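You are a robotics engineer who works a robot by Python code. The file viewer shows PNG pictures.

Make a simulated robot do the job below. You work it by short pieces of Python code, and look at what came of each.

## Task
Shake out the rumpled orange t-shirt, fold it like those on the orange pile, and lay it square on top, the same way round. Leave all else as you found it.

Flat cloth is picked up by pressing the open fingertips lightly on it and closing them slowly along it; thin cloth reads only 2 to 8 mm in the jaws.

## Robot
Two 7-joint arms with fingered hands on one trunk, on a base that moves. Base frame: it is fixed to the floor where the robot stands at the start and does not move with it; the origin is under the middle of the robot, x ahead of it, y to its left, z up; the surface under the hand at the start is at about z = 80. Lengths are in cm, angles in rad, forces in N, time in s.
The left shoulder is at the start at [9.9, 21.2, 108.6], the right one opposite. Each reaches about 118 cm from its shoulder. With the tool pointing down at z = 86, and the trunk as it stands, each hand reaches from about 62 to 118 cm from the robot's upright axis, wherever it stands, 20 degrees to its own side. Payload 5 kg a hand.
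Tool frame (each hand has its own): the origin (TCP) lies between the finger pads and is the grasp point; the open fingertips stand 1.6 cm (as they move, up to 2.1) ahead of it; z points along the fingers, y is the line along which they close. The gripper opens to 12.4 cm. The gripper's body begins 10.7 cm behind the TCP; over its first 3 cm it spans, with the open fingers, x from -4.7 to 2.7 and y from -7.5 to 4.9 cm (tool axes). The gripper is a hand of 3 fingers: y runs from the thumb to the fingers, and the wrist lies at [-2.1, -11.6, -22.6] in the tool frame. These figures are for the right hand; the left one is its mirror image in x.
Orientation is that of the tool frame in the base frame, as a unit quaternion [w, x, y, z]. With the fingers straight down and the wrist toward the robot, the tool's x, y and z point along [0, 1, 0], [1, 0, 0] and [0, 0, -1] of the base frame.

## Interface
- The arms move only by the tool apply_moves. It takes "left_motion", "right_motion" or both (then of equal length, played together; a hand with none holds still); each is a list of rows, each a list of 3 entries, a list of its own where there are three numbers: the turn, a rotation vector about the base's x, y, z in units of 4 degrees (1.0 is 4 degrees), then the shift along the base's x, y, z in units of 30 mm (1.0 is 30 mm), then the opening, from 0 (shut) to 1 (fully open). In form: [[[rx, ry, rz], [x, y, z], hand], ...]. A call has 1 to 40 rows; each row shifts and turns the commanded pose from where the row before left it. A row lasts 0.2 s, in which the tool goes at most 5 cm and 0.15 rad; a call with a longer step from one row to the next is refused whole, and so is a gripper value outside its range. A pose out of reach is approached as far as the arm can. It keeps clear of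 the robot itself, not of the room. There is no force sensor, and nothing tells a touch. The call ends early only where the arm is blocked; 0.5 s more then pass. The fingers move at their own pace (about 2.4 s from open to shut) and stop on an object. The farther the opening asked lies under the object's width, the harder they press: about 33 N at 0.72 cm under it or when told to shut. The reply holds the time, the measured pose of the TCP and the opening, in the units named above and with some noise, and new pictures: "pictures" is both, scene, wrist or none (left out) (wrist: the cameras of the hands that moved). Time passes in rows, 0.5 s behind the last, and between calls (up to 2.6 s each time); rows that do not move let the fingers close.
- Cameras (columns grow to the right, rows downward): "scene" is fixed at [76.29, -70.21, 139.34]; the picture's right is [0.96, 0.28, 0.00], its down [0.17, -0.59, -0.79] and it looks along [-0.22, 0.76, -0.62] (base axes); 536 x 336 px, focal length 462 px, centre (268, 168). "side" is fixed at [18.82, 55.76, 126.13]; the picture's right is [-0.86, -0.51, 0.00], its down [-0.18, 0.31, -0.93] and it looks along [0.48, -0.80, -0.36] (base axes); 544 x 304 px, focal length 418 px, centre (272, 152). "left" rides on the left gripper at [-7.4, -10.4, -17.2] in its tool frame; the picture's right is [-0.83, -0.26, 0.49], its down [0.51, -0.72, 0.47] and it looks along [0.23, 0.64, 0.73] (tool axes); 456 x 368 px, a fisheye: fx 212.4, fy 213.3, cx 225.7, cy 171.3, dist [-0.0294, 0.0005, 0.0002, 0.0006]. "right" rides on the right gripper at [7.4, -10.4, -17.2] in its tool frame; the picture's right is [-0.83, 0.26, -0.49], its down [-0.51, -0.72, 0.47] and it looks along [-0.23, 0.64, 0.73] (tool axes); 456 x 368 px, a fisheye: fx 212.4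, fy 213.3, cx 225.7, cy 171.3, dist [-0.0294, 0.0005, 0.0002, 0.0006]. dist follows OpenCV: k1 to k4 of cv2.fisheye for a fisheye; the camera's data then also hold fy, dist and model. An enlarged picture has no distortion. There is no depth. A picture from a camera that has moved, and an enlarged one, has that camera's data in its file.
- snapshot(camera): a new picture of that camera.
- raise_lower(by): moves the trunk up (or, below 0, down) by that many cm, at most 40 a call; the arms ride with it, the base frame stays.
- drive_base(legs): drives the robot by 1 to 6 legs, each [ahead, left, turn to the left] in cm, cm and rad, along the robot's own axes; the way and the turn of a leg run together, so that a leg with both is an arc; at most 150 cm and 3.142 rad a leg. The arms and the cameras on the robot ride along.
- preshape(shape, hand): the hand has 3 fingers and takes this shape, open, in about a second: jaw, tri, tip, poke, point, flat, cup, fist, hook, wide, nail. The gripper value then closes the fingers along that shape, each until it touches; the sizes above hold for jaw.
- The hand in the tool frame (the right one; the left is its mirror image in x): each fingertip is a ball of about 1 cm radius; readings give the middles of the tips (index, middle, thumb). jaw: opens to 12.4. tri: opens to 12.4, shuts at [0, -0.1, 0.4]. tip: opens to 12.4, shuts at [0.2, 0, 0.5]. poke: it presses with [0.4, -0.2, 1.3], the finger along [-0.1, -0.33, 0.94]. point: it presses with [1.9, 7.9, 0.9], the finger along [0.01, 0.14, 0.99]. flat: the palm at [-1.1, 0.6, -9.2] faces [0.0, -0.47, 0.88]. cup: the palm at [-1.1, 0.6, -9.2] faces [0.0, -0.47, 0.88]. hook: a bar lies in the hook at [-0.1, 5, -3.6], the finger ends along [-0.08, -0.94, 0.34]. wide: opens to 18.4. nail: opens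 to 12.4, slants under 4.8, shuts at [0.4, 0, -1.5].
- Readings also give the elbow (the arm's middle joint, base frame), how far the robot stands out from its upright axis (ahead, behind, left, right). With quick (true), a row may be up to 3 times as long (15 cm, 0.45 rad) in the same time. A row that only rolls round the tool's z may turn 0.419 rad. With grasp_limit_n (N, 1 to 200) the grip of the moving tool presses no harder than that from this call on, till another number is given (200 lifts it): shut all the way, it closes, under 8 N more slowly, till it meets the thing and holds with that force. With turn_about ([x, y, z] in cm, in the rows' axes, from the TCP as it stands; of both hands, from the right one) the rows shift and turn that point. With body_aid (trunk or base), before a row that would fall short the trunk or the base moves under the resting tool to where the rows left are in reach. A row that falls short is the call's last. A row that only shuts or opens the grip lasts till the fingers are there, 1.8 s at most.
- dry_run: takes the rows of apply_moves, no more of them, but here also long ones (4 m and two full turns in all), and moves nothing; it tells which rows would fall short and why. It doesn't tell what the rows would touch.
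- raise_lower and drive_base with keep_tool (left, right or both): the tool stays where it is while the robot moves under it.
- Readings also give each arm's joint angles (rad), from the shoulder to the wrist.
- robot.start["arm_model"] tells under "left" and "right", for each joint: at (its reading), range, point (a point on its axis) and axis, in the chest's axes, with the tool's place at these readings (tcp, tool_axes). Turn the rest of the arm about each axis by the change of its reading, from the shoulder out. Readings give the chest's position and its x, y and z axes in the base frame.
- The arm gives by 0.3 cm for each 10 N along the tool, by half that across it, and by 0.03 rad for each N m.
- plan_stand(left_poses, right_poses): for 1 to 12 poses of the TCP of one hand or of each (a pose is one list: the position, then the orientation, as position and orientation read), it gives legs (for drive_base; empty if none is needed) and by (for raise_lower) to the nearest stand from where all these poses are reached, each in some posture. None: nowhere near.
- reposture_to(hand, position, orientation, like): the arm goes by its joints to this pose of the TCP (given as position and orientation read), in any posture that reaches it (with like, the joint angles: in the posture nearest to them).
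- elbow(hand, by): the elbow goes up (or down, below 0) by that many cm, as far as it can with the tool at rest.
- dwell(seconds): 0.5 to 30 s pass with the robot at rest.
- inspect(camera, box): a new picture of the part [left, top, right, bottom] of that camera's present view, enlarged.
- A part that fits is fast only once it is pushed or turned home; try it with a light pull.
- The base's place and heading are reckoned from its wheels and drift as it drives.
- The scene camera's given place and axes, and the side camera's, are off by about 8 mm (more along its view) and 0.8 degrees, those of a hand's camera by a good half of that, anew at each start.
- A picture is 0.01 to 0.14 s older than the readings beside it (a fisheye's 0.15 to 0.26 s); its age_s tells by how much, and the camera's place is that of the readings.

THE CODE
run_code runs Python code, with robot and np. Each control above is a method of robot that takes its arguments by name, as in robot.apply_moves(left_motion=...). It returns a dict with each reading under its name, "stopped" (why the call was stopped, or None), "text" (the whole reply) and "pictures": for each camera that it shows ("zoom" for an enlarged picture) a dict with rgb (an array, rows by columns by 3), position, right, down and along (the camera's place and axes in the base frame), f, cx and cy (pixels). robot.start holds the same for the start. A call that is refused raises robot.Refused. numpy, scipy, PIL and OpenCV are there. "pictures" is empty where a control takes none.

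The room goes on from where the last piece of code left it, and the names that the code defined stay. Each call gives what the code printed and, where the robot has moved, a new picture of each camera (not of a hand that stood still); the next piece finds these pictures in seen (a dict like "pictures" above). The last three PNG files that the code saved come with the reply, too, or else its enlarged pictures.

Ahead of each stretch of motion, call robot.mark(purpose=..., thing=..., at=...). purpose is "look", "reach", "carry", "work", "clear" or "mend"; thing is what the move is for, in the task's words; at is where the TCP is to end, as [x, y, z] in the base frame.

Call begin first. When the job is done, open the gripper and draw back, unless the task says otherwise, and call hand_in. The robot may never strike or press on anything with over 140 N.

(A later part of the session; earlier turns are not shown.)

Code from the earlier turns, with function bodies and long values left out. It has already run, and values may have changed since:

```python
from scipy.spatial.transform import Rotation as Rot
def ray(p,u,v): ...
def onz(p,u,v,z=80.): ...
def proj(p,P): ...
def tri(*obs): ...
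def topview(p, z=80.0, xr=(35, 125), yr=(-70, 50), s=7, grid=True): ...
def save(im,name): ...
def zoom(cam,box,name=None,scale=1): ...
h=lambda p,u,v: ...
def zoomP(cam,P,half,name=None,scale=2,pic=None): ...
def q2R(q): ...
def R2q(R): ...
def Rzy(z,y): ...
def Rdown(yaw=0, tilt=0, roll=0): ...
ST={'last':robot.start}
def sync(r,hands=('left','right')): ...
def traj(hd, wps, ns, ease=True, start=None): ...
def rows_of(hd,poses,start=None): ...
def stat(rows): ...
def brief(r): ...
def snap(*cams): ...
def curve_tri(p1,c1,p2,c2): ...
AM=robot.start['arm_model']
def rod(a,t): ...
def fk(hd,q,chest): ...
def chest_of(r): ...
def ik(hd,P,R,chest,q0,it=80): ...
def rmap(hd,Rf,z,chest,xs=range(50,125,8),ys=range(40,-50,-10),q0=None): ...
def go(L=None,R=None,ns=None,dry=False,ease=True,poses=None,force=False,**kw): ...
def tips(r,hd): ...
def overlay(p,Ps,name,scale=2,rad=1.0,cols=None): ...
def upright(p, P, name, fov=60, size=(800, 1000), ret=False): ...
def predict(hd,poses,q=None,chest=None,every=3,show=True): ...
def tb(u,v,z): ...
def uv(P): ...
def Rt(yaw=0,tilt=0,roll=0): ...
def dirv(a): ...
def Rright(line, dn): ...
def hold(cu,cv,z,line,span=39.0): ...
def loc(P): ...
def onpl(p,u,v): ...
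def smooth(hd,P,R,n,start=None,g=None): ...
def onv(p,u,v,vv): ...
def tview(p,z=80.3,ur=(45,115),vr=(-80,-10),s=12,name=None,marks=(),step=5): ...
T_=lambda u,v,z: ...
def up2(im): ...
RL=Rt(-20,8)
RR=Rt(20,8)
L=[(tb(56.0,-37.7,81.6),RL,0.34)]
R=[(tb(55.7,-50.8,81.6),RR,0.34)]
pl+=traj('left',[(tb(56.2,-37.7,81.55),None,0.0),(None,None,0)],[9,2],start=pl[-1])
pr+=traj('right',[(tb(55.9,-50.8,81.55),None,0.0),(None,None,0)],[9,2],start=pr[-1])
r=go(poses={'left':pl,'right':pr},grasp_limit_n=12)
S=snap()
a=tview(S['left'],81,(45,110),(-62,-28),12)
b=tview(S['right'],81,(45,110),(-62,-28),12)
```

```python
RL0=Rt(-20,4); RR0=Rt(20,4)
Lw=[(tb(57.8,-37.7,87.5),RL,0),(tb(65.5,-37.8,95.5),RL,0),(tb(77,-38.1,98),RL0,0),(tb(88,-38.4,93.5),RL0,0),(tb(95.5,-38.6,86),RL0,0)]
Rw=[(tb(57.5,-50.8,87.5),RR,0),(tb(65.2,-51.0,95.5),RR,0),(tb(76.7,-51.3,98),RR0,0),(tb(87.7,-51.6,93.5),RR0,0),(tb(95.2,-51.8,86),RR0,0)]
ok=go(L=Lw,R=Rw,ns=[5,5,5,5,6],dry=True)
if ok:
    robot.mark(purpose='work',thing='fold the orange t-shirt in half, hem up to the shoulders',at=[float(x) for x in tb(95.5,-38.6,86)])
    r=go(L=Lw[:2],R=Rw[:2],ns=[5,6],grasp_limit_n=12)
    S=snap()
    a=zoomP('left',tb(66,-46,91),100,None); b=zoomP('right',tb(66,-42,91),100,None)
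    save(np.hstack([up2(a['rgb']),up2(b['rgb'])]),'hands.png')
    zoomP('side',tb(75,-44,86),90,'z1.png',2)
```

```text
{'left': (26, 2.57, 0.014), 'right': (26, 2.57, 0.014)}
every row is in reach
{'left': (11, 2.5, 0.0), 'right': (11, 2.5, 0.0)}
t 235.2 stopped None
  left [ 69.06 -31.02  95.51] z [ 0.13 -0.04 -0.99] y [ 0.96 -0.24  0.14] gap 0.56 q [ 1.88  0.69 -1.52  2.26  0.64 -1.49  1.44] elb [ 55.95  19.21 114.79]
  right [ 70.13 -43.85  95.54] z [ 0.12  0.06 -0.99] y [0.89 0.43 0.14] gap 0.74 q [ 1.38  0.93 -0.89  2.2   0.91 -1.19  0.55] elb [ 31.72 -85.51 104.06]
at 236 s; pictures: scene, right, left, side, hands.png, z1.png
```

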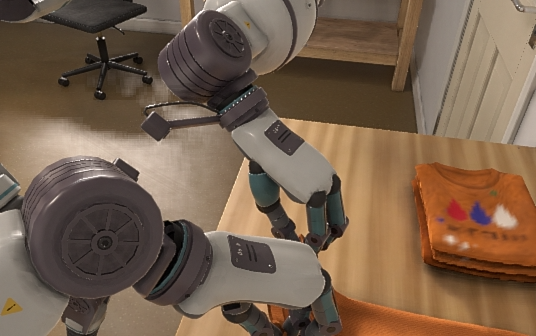

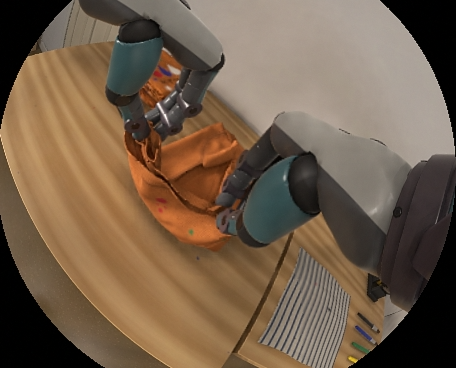

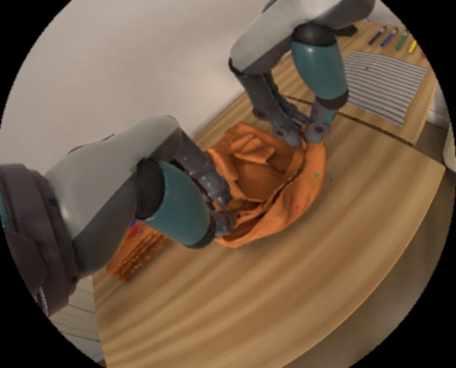

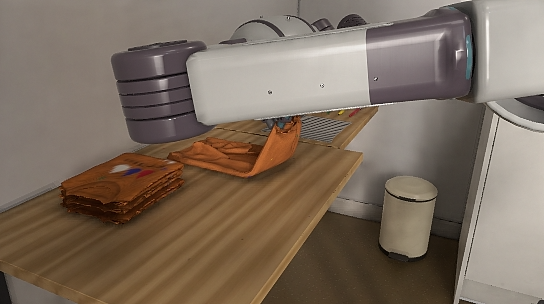

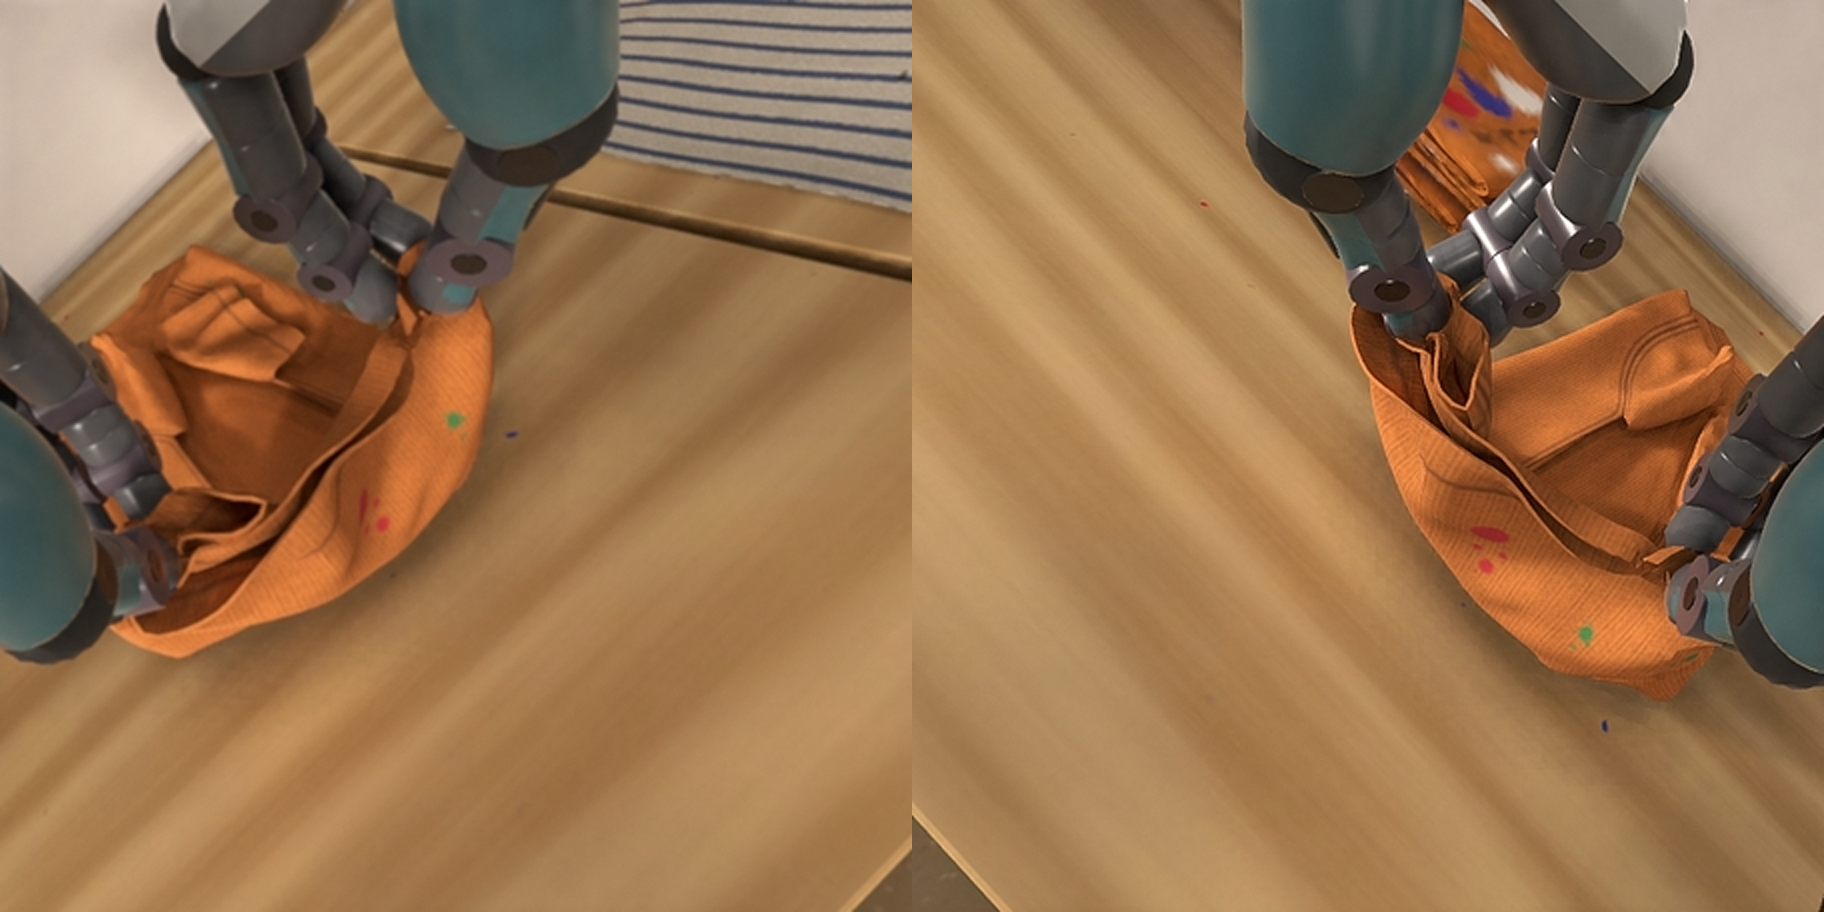

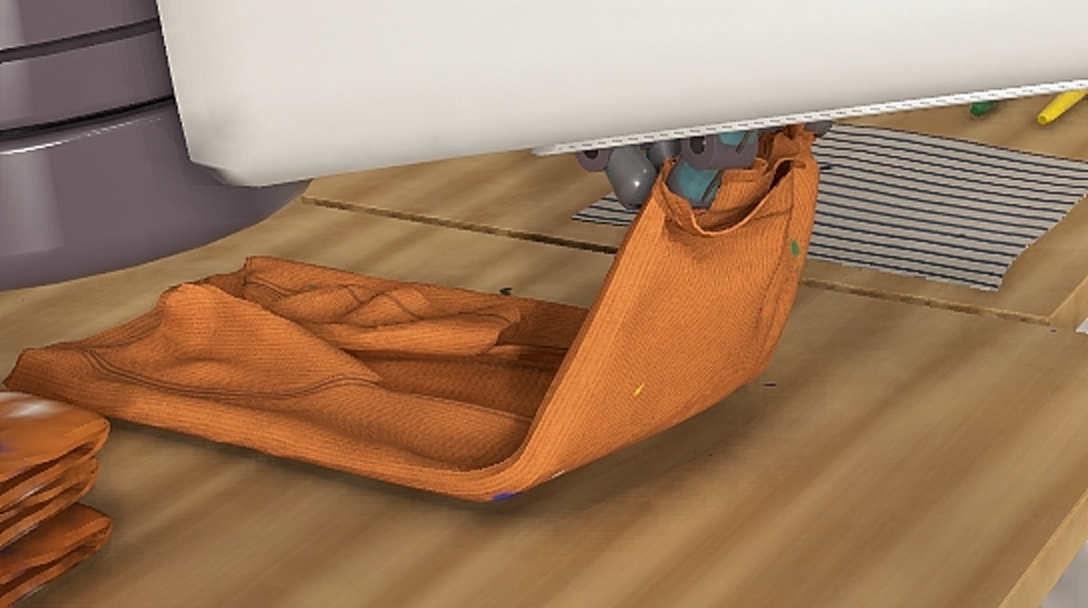

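```python
Lw=[(tb(77,-38.0,99),RL0,0),(tb(87,-38.2,95.5),RL0,0),(tb(94,-38.3,88.5),RL0,0)]
Rw=[(tb(76.7,-51.3,99),RR0,0),(tb(86.7,-51.6,95.5),RR0,0),(tb(93.7,-51.8,88.5),RR0,0)]
r=go(L=Lw,R=Rw,ns=[6,5,6],grasp_limit_n=12)
S=snap()
a=zoomP('left',tb(88,-46,84),120,None); b=zoomP('right',tb(88,-42,84),120,None)
save(np.hstack([up2(a['rgb']),up2(b['rgb'])]),'hands.png')
zs=zoomP('side',tb(88,-44,84),70,'z1.png',2)
a=tview(S['left'],82,(65,110),(-62,-28),14); b=tview(S['right'],82,(65,110),(-62,-28),14)
save(np.hstack([a,b]),'tv.png')
```

```text
{'left': (17, 2.64, 0.012), 'right': (17, 2.64, 0.012)}
t 239.8 stopped None
  left [ 97.41 -28.54  88.3 ] z [ 0.07 -0.02 -1.  ] y [ 0.97 -0.25  0.07] gap 0.56 q [ 1.86  0.54 -1.5   1.45  0.83 -1.03  0.95] elb [ 59.22  12.24 113.08]
  right [ 98.56 -41.83  88.51] z [ 0.06  0.03 -1.  ] y [0.9  0.43 0.07] gap 0.52 q [ 1.59  0.46 -0.99  1.28  0.99 -1.05  0.1 ] elb [ 48.58 -69.11 103.72]
at 240 s; pictures: scene, right, left, side, hands.png, z1.png, tv.png
```

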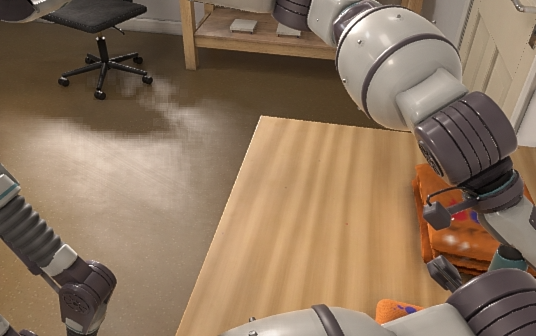

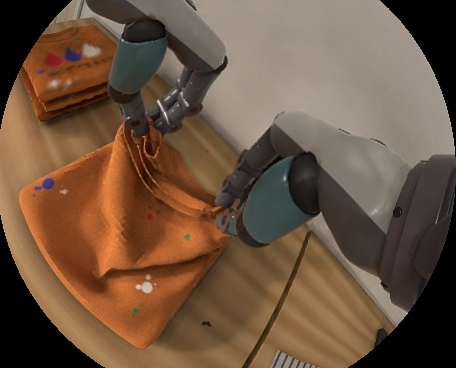

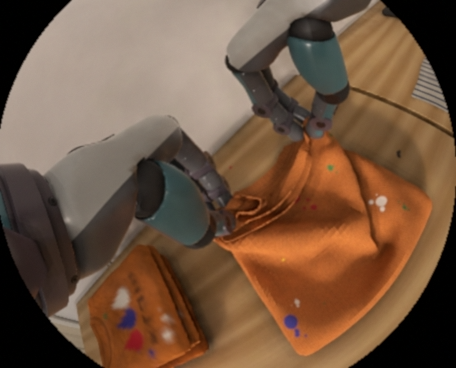

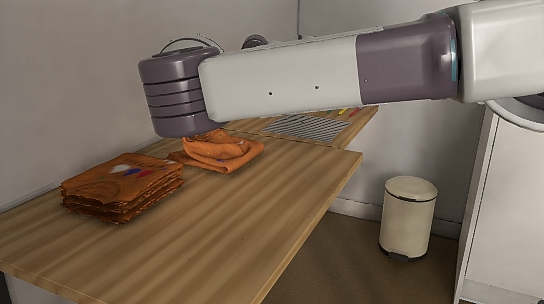

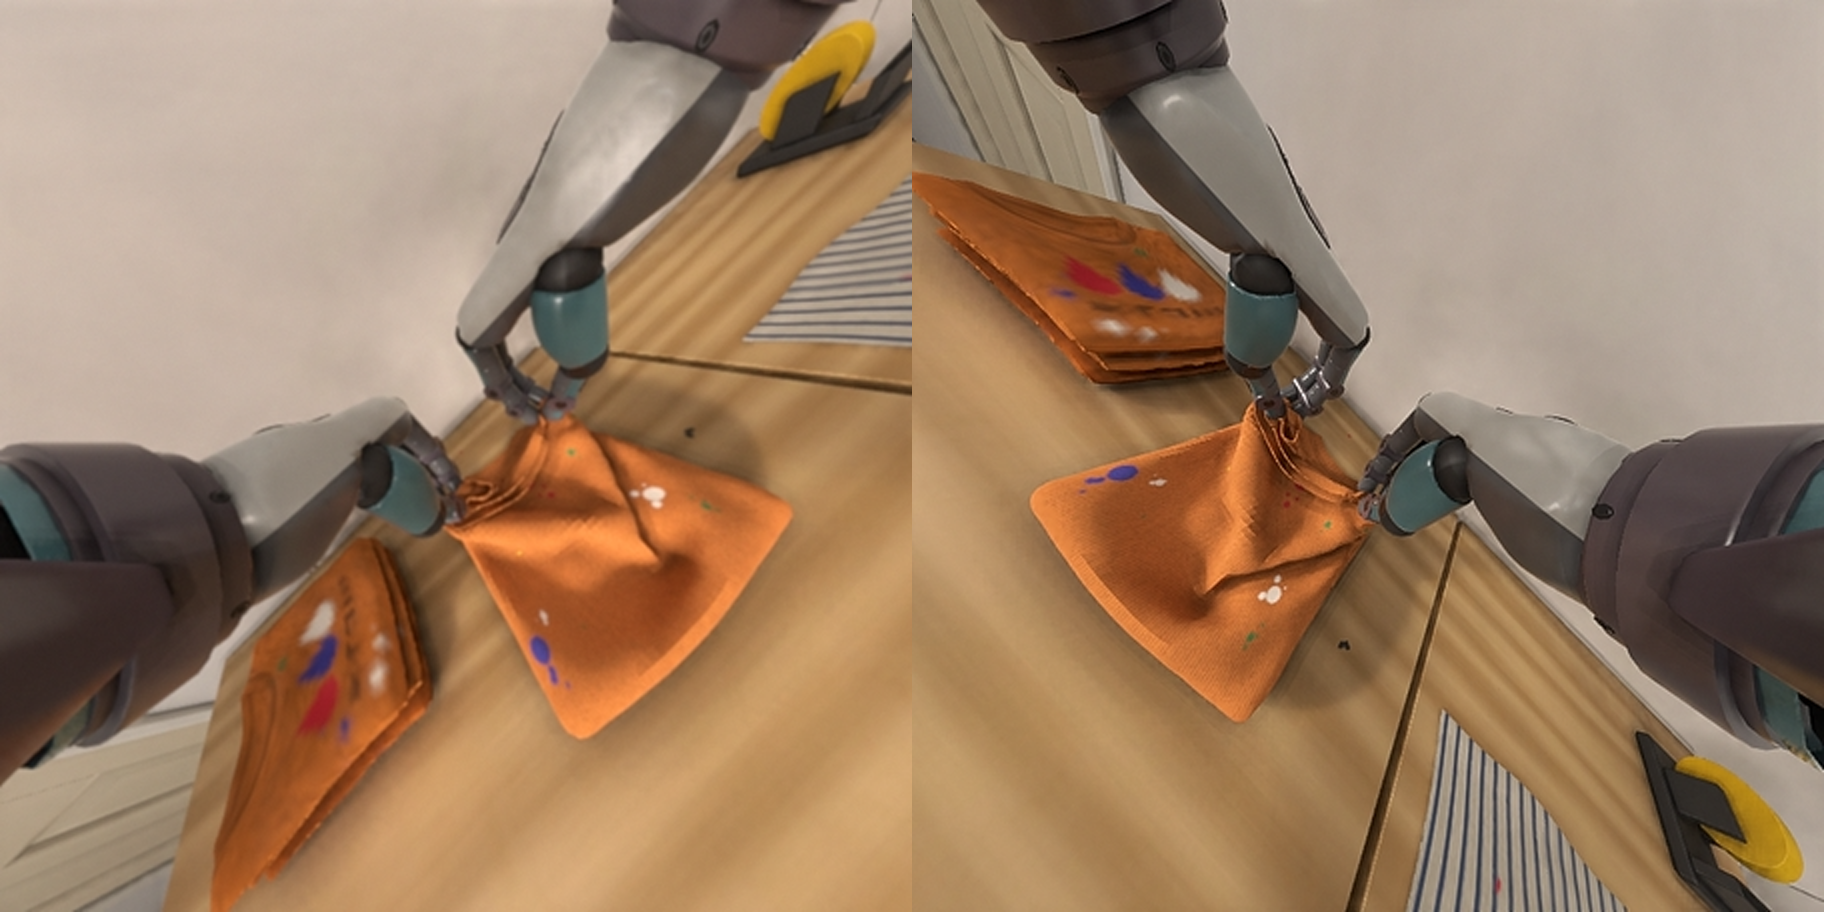

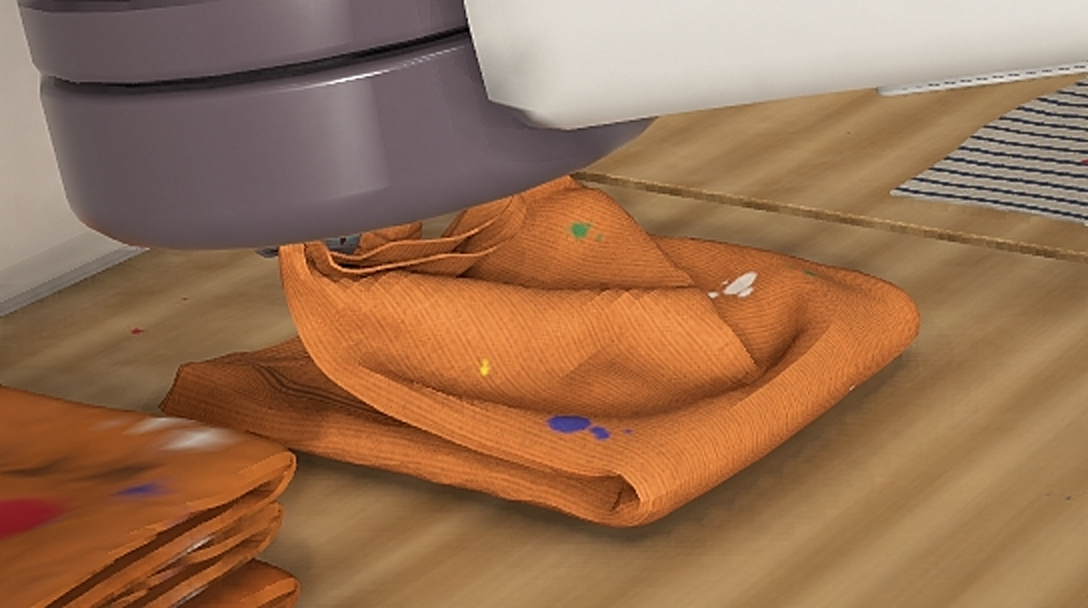

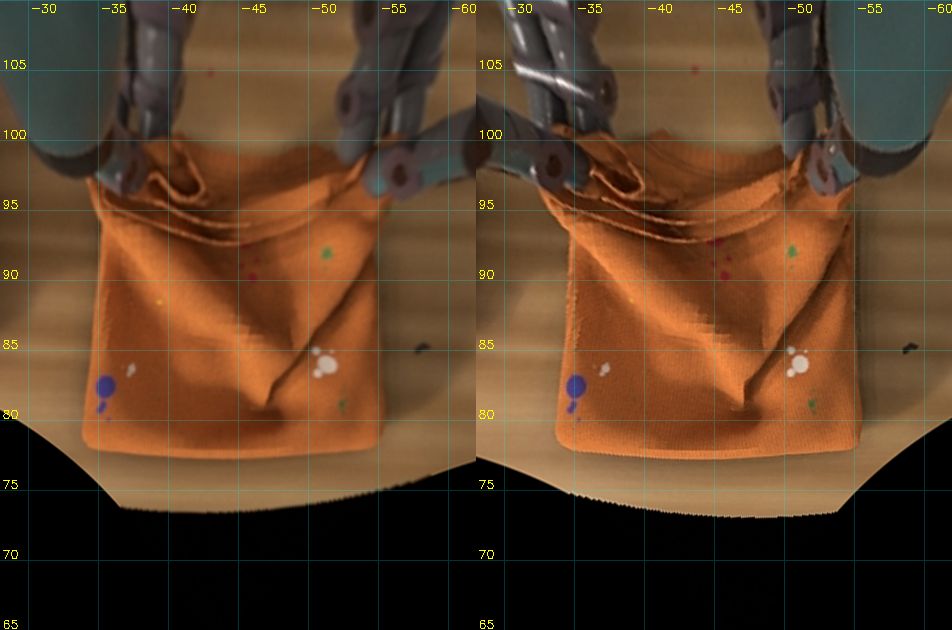

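```python
robot.mark(purpose='work',thing='fold the orange t-shirt in half, hem up to the shoulders',at=[float(x) for x in tb(97.7,-37.3,84.8)])
RL1=Rt(-18,0); RR1=Rt(18,0)
Lw=[(tb(97.7,-37.3,84.8),RL1,0)]
Rw=[(tb(97.5,-52.6,84.6),RR1,0)]
r=go(L=Lw,R=Rw,ns=[7],grasp_limit_n=12)
S=snap()
a=zoomP('left',tb(95,-46,84),85,None); b=zoomP('right',tb(95,-42,84),85,None)
save(np.hstack([up2(a['rgb']),up2(b['rgb'])]),'hands.png')
zs=zoomP('side',tb(88,-44,84),70,'z1.png',2)
a=tview(S['left'],82,(65,110),(-62,-28),14); b=tview(S['right'],82,(65,110),(-62,-28),14)
save(np.hstack([a,b]),'tv.png')
```

```text
{'left': (7, 1.13, 0.011), 'right': (7, 1.17, 0.011)}
t 241.7 stopped None
  left [101.09 -27.26  84.77] z [ 0.   -0.01 -1.  ] y [ 0.98 -0.21  0.  ] gap 0.56 q [ 1.83  0.47 -1.49  1.26  0.91 -1.    0.84] elb [ 59.87   9.17 111.85]
  right [102.39 -42.26  84.67] z [-0. -0. -1.] y [ 0.91  0.41 -0.  ] gap 0.52 q [ 1.63  0.35 -1.    1.03  1.   -1.04  0.01] elb [ 51.49 -64.08 104.44]
at 242 s; pictures: scene, right, left, side, hands.png, z1.png, tv.png
```

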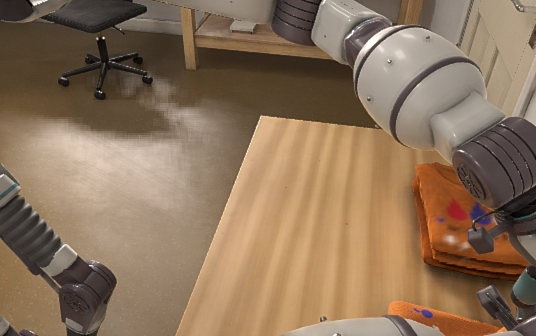

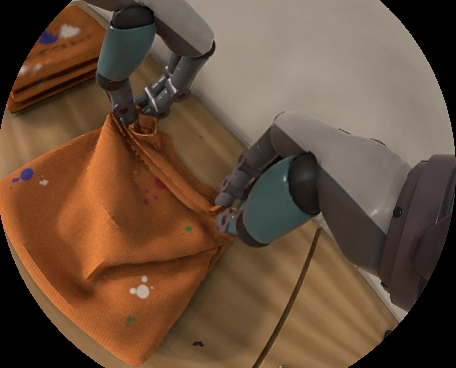

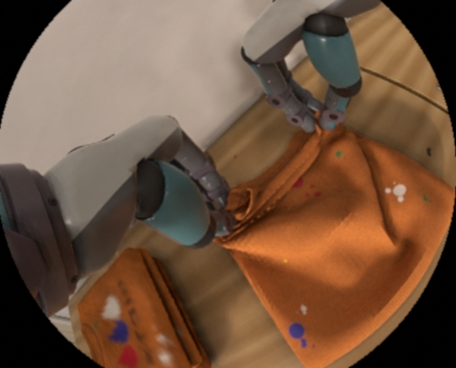

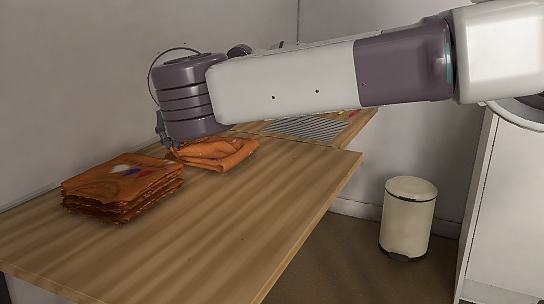

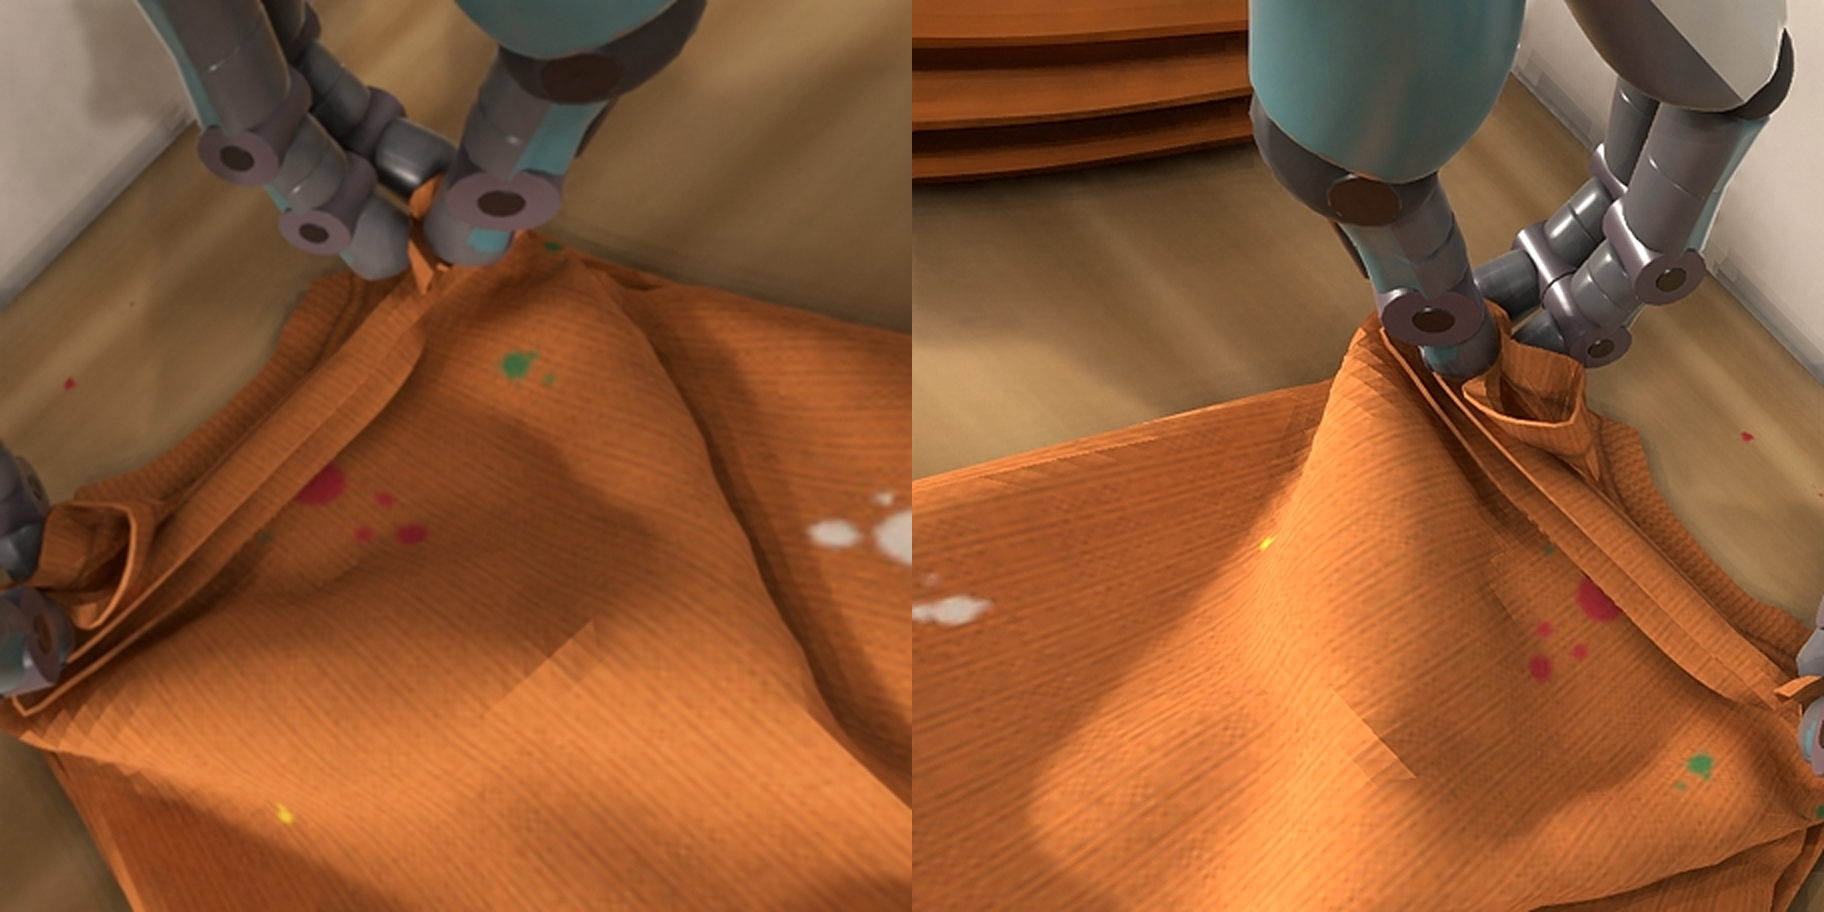

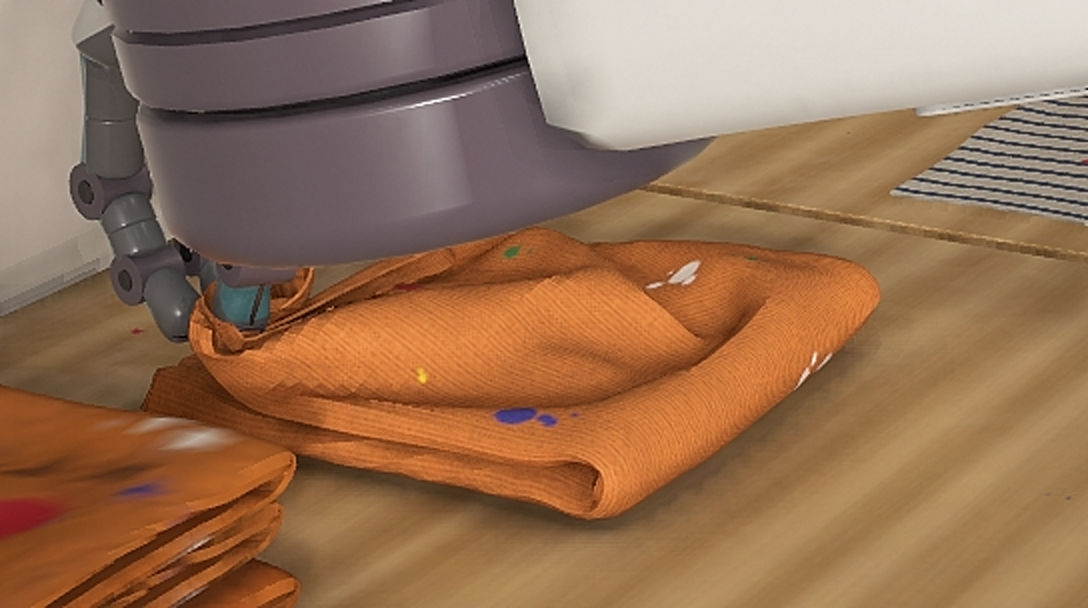

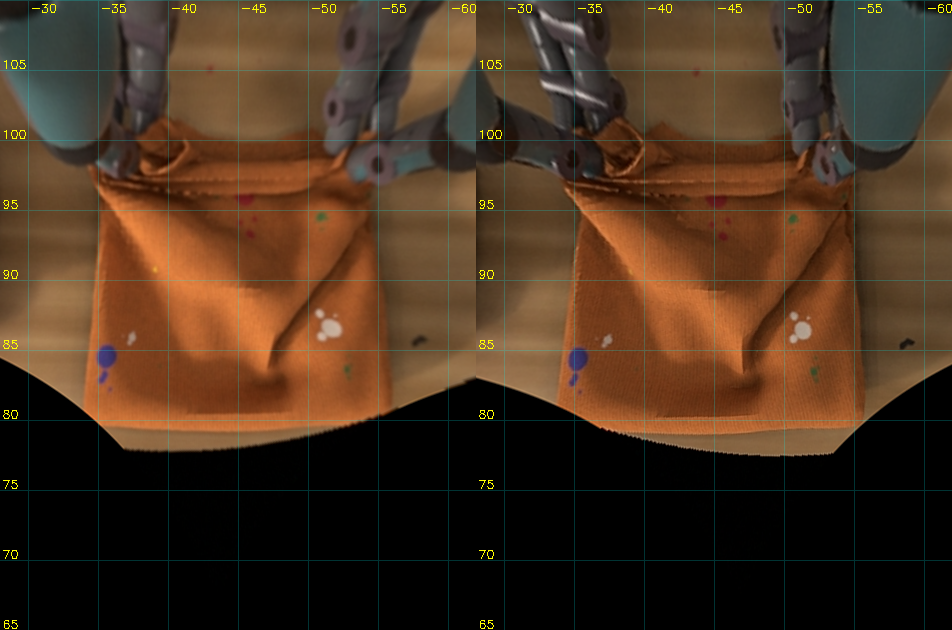

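```python
robot.mark(purpose='clear',thing='let go of the hem of the orange t-shirt',at=[float(x) for x in tb(98.5,-37.6,90)])
Lw=[(tb(98.7,-37.6,84.9),None,0.2),(tb(98.8,-37.6,85.1),None,0.22),(tb(98.5,-37.6,90),None,0.22)]
Rw=[(tb(98.5,-52.3,84.7),None,0.2),(tb(98.6,-52.3,84.9),None,0.22),(tb(98.3,-52.3,90),None,0.22)]
r=go(L=Lw,R=Rw,ns=[4,2,4],grasp_limit_n=12)
S=snap()
a=zoomP('left',tb(93,-46,83),85,None); b=zoomP('right',tb(93,-42,83),85,None)
save(np.hstack([up2(a['rgb']),up2(b['rgb'])]),'hands.png')
zs=zoomP('side',tb(88,-44,84),70,'z1.png',2)
a=tview(S['left'],82,(65,110),(-62,-28),14); b=tview(S['right'],82,(65,110),(-62,-28),14)
save(np.hstack([a,b]),'tv.png')
```

```text
{'left': (10, 1.68, 0.0), 'right': (10, 1.75, 0.0)}
t 244.6 stopped None
  left [101.79 -27.26  90.03] z [-0.   -0.01 -1.  ] y [ 0.98 -0.21  0.  ] gap 2.65 q [ 1.89  0.47 -1.47  1.26  0.96 -1.05  0.81] elb [ 60.62   9.03 114.57]
  right [103.14 -41.76  90.08] z [ 0.  0. -1.] y [0.91 0.41 0.  ] gap 2.64 q [ 1.7   0.34 -1.    1.03  1.03 -1.09  0.02] elb [ 52.63 -64.39 107.18]
at 245 s; pictures: scene, right, left, side, hands.png, z1.png, tv.png
```

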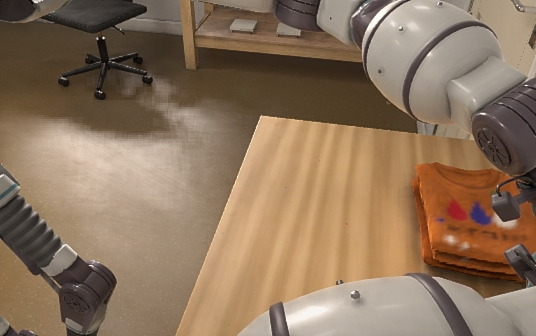

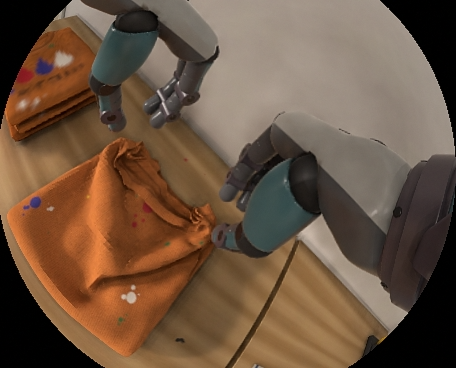

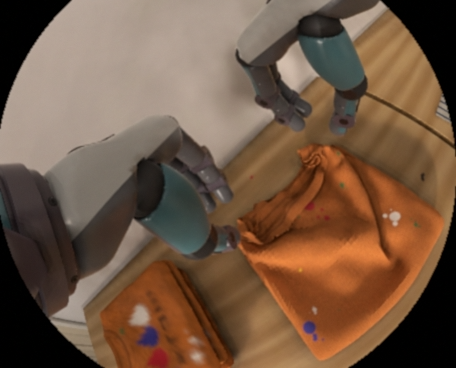

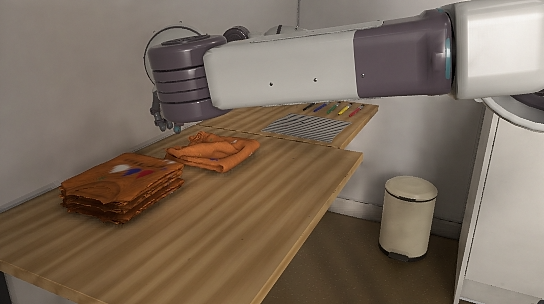

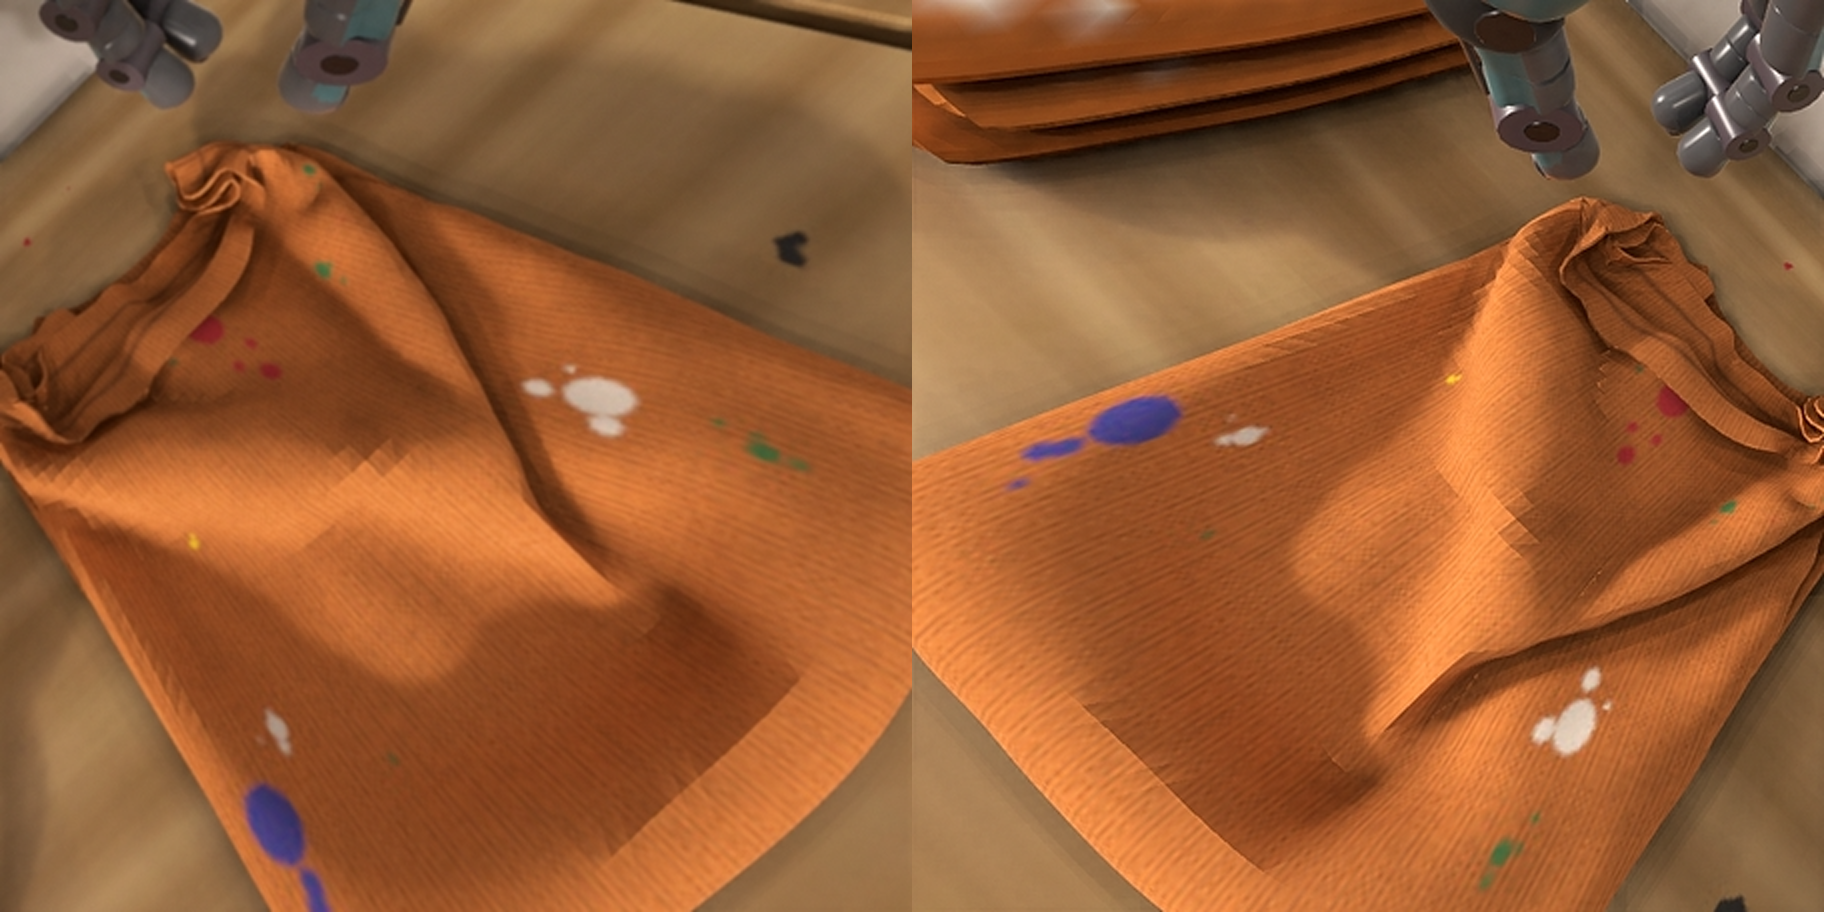

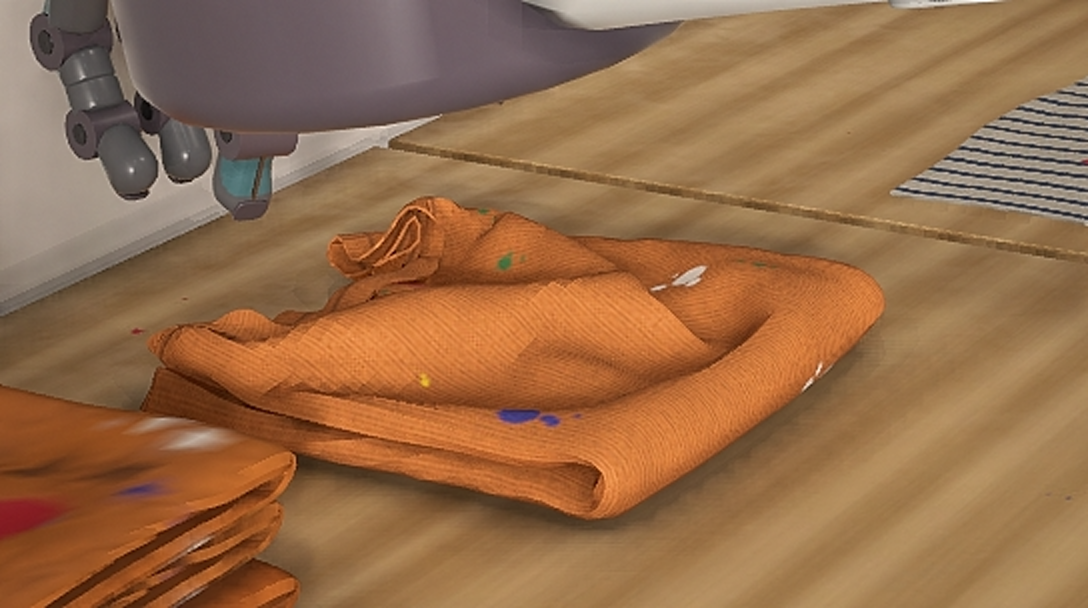

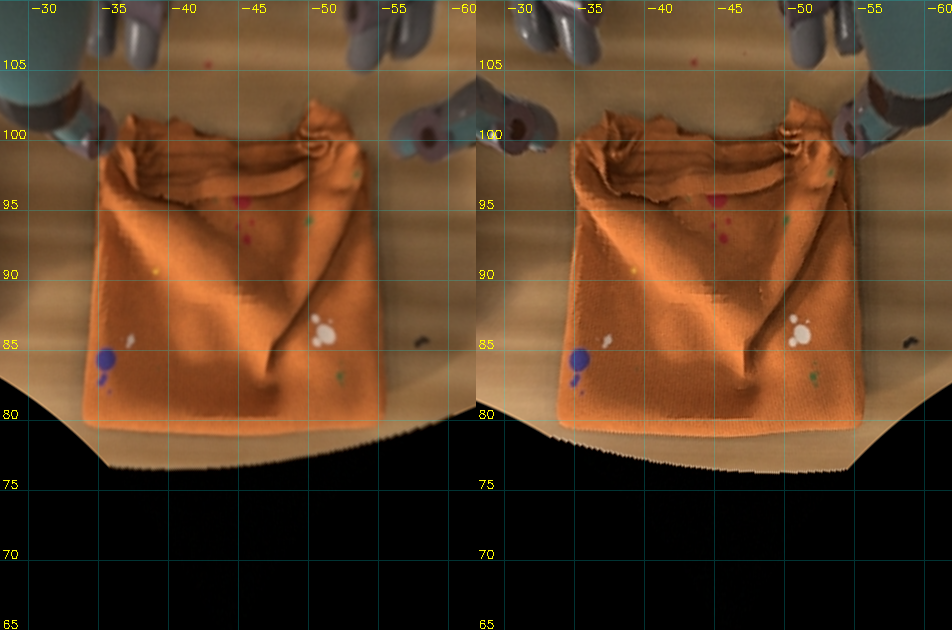

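```python
a=zoomP('left',tb(93,-46,83),85,None); b=zoomP('right',tb(93,-42,83),85,None)
def H(p,u,v,off=0): return (p,(u-off)/2,v/2)
F={'yellow':[(194,542),(1453,379),(424,380)],'red':[(269,371),(1626,455),None],'green':[(323,270),(1728,508),(505,261)],'white':[(601,397),(1575,727),(693,275)],'blue':[(273,824),(1135,420),(519,415)],'apex':[(528,495),(1478,657),(620,272)],'green2':[(764,447),(1502,852),(760,265)]}
for k,(l,rr,s) in F.items():
    ob=[H(a,*l),H(b,*rr,912)]
    X,e=tri(*ob); t=''
    if s: X2,e2=tri(*ob,H(zs,*s)); t=(np.round(uv(X2),1),e2)
    print(k,np.round(uv(X),1),e,t)
# side-camera profile of near (left) edge
for nm,px,v in [('fold bottom',(598,519),-34.2),('fold top',(590,462),-34.2),('hem corner top',(165,330),-35.5),('shoulder bottom',(145,408),-35.3),('right hem top',(430,198),-52),('tent',(545,283),-42)]:
    print(nm,np.round(uv(onv(zs,px[0]/2,px[1]/2,v)),1))
```

```text
yellow [ 90.8 -39.   81.1] [0.08, 0.08] (array([ 90.6, -39.3,  82.3]), [0.17, 0.16, 0.05])
red [ 93.1 -45.7  81.3] [0.07, 0.07] 
green [ 94.5 -50.3  81.1] [0.08, 0.08] (array([ 93.9, -49.9,  83. ]), [0.3, 0.25, 0.08])
white [ 86.1 -51.4  81.5] [0.04, 0.04] (array([ 86. , -51.1,  83.2]), [0.29, 0.19, 0.18])
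blue [ 84.3 -35.6  82.3] [0.0, 0.0] (array([ 84.4, -35.9,  83.2]), [0.14, 0.09, 0.09])
apex [ 85.7 -47.5  81.9] [0.07, 0.07] (array([ 86. , -47.1,  84.7]), [0.4, 0.59, 0.64])
green2 [ 83.2 -52.   82.7] [0.02, 0.02] (array([ 83.3, -51.7,  83.9]), [0.22, 0.12, 0.14])
fold bottom [ 76.2 -42.3  80.7]
fold top [ 76.4 -42.3  82.8]
hem corner top [ 95.2 -45.5  84.2]
shoulder bottom [ 96.3 -45.4  81. ]
right hem top [ 92.9 -61.9  84.5]
tent [ 82.1 -50.7  85.8]
at 245 s; pictures: 502_zoom.png, 504_zoom.png
```

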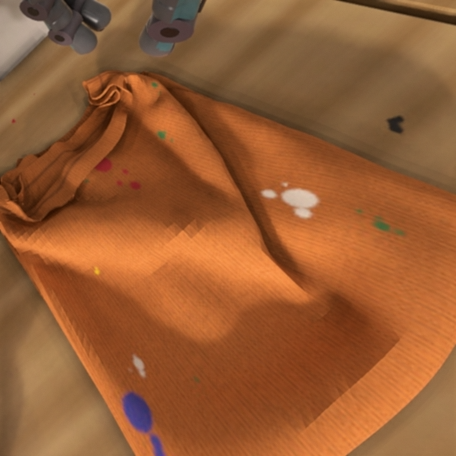

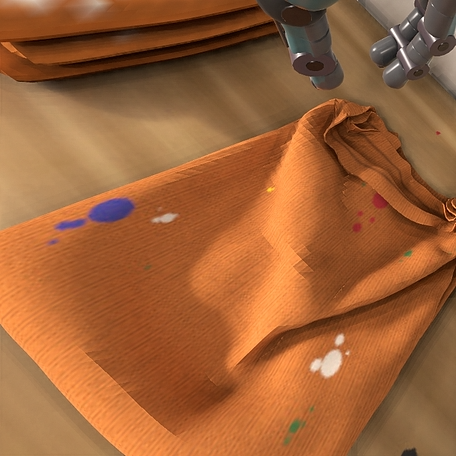

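```python
r=ST['last']; print(r['text']); 
C0=chest_of(r); bx,by,bh=r['robot x, y, heading']
def chest_after(a,l,t,dz=0):
    Rb=Rot.from_euler('z',bh); d=Rb.apply([a,l,0]); Rz=Rot.from_euler('z',t).as_matrix()
    p=np.array([bx,by,0])+d+Rz@(C0[0]-np.array([bx,by,0]))+[0,0,dz]
    return p,Rz@C0[1]
lo,hi=np.array(AM['right']['range']).T
def plan_path(tf=-45):
    W=[(tb(79.5,-44.6,88),Rt(0,15),0.35),(tb(80,-44.6,81.7),Rt(0,15),0.35),(tb(80.5,-44.6,82),Rt(0,35),0),(tb(85,-44.6,98),Rt(0,20),0),(tb(93,-42,111),Rt(-10,0),0),(tb(94.5,-20,113),Rt(-60,0),0),(tb(94.5,-4,111),Rt(-90,0),0),(tb(94.5,-14,100),Rt(-90,tf*0.55),0),(tb(94.5,-23.3,87.5),Rt(-90,tf),0)]
    return traj('right',W,[8,4,4,6,6,8,8,6,6])
for a,l,t in [(0,0,0),(8,0,0),(12,2,0),(12,4,0.1),(14,8,0.0),(16,10,-0.1),(16,6,0.2)]:
    P=plan_path(); o=predict('right',P,chest=chest_after(a,l,t),show=False)
    Q=np.array([x[0] for x in o]); E=np.array([x[1] for x in o]); mg=np.minimum(Q-lo,hi-Q)
    print((a,l,t),'maxerr',E.max().round(3),'at',E.argmax(),'min margins',mg.min(0).round(2),'qend',Q[-1].round(2),'elb',o[-1][2][3].round(0),'min elb y',min(x[2][3][1] for x in o).round(0),'min elb z',min(x[2][3][2] for x in o).round(0))
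```

```text
t: 244.6
left_position: [101.79, -27.26, 90.03]
left_orientation: [0.002, 0.777, 0.63, -0.002]
left_finger_gap: 2.65
left_shape: jaw
left_fingertips: [[-0.8, 2.31, 0.49], [1.52, 2.35, 0.51], [-0.03, -2.36, 0.37]]
left_joint angles: [1.89, 0.471, -1.47, 1.258, 0.963, -1.049, 0.81]
left_elbow: [60.62, 9.03, 114.57]
right_position: [103.14, -41.76, 90.08]
right_orientation: [0.0, 0.544, 0.839, 0.0]
right_finger_gap: 2.64
right_shape: jaw
right_fingertips: [[0.73, 2.41, 0.47], [-1.56, 2.29, 0.55], [-0.01, -2.39, 0.38]]
right_joint angles: [1.696, 0.34, -1.004, 1.035, 1.026, -1.094, 0.021]
right_elbow: [52.63, -64.39, 107.18]
left joints allow a turn about the tool's z of: [1.396, -1.745]
right joints allow a turn about the tool's z of: [1.047, -0.873]
trunk travel left (down, up): [-41.5, 14.8]
robot x, y, heading: [5.38, -24.87, -0.105]
stands out: [106.8, 26.5, 48.3, 44.0]
chest position: [11.12, -25.33, 123.04]
chest axes: [[0.8729, -0.0936, -0.4789], [0.1066, 0.9943, 0.0001], [0.4762, -0.0511, 0.8779]]
(0, 0, 0) maxerr 0.422 at 43 min margins [0.67 0.   0.86 0.29 1.35 0.08 0.62] qend [ 1.91 -0.05 -1.47  0.71  1.5  -1.45  2.11] elb [ 58. -45. 115.] min elb y -74.0 min elb z 90.0
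(8, 0, 0) maxerr 0.28 at 43 min margins [0.69 0.   0.99 0.39 1.41 0.   0.55] qend [ 1.87  0.11 -1.46  1.13  1.45 -1.46  2.37] elb [ 65. -54. 113.] min elb y -77.0 min elb z 90.0
(12, 2, 0) maxerr 0.194 at 43 min margins [0.64 0.   0.91 0.29 1.38 0.   0.43] qend [ 1.85  0.2  -1.46  1.32  1.43 -1.47  2.47] elb [ 68. -57. 112.] min elb y -78.0 min elb z 91.0
(12, 4, 0.1) maxerr 0.044 at 43 min margins [0.58 0.   0.69 0.22 1.14 0.   0.37] qend [ 2.04  0.37 -1.75  1.44  1.65 -1.27  2.51] elb [ 71. -58. 120.] min elb y -79.0 min elb z 93.0
(14, 8, 0.0) maxerr 0.041 at 43 min margins [0.56 0.   0.75 0.21 1.16 0.   0.36] qend [ 2.01  0.33 -1.71  1.48  1.62 -1.29  2.49] elb [ 70. -57. 119.] min elb y -77.0 min elb z 92.0
(16, 10, -0.1) maxerr 0.089 at 43 min margins [0.56 0.   0.85 0.21 1.23 0.   0.36] qend [ 1.94  0.26 -1.61  1.49  1.54 -1.38  2.48] elb [ 69. -57. 116.] min elb y -76.0 min elb z 91.0
(16, 6, 0.2) maxerr 0.002 at 0 min margins [0.52 0.18 0.65 0.08 1.03 0.   0.23] qend [ 2.12  0.57 -1.85  1.66  1.66 -1.19  2.63] elb [ 76. -60. 123.] min elb y -81.0 min elb z 99.0
at 245 s; pictures: none, as the robot has not moved
```

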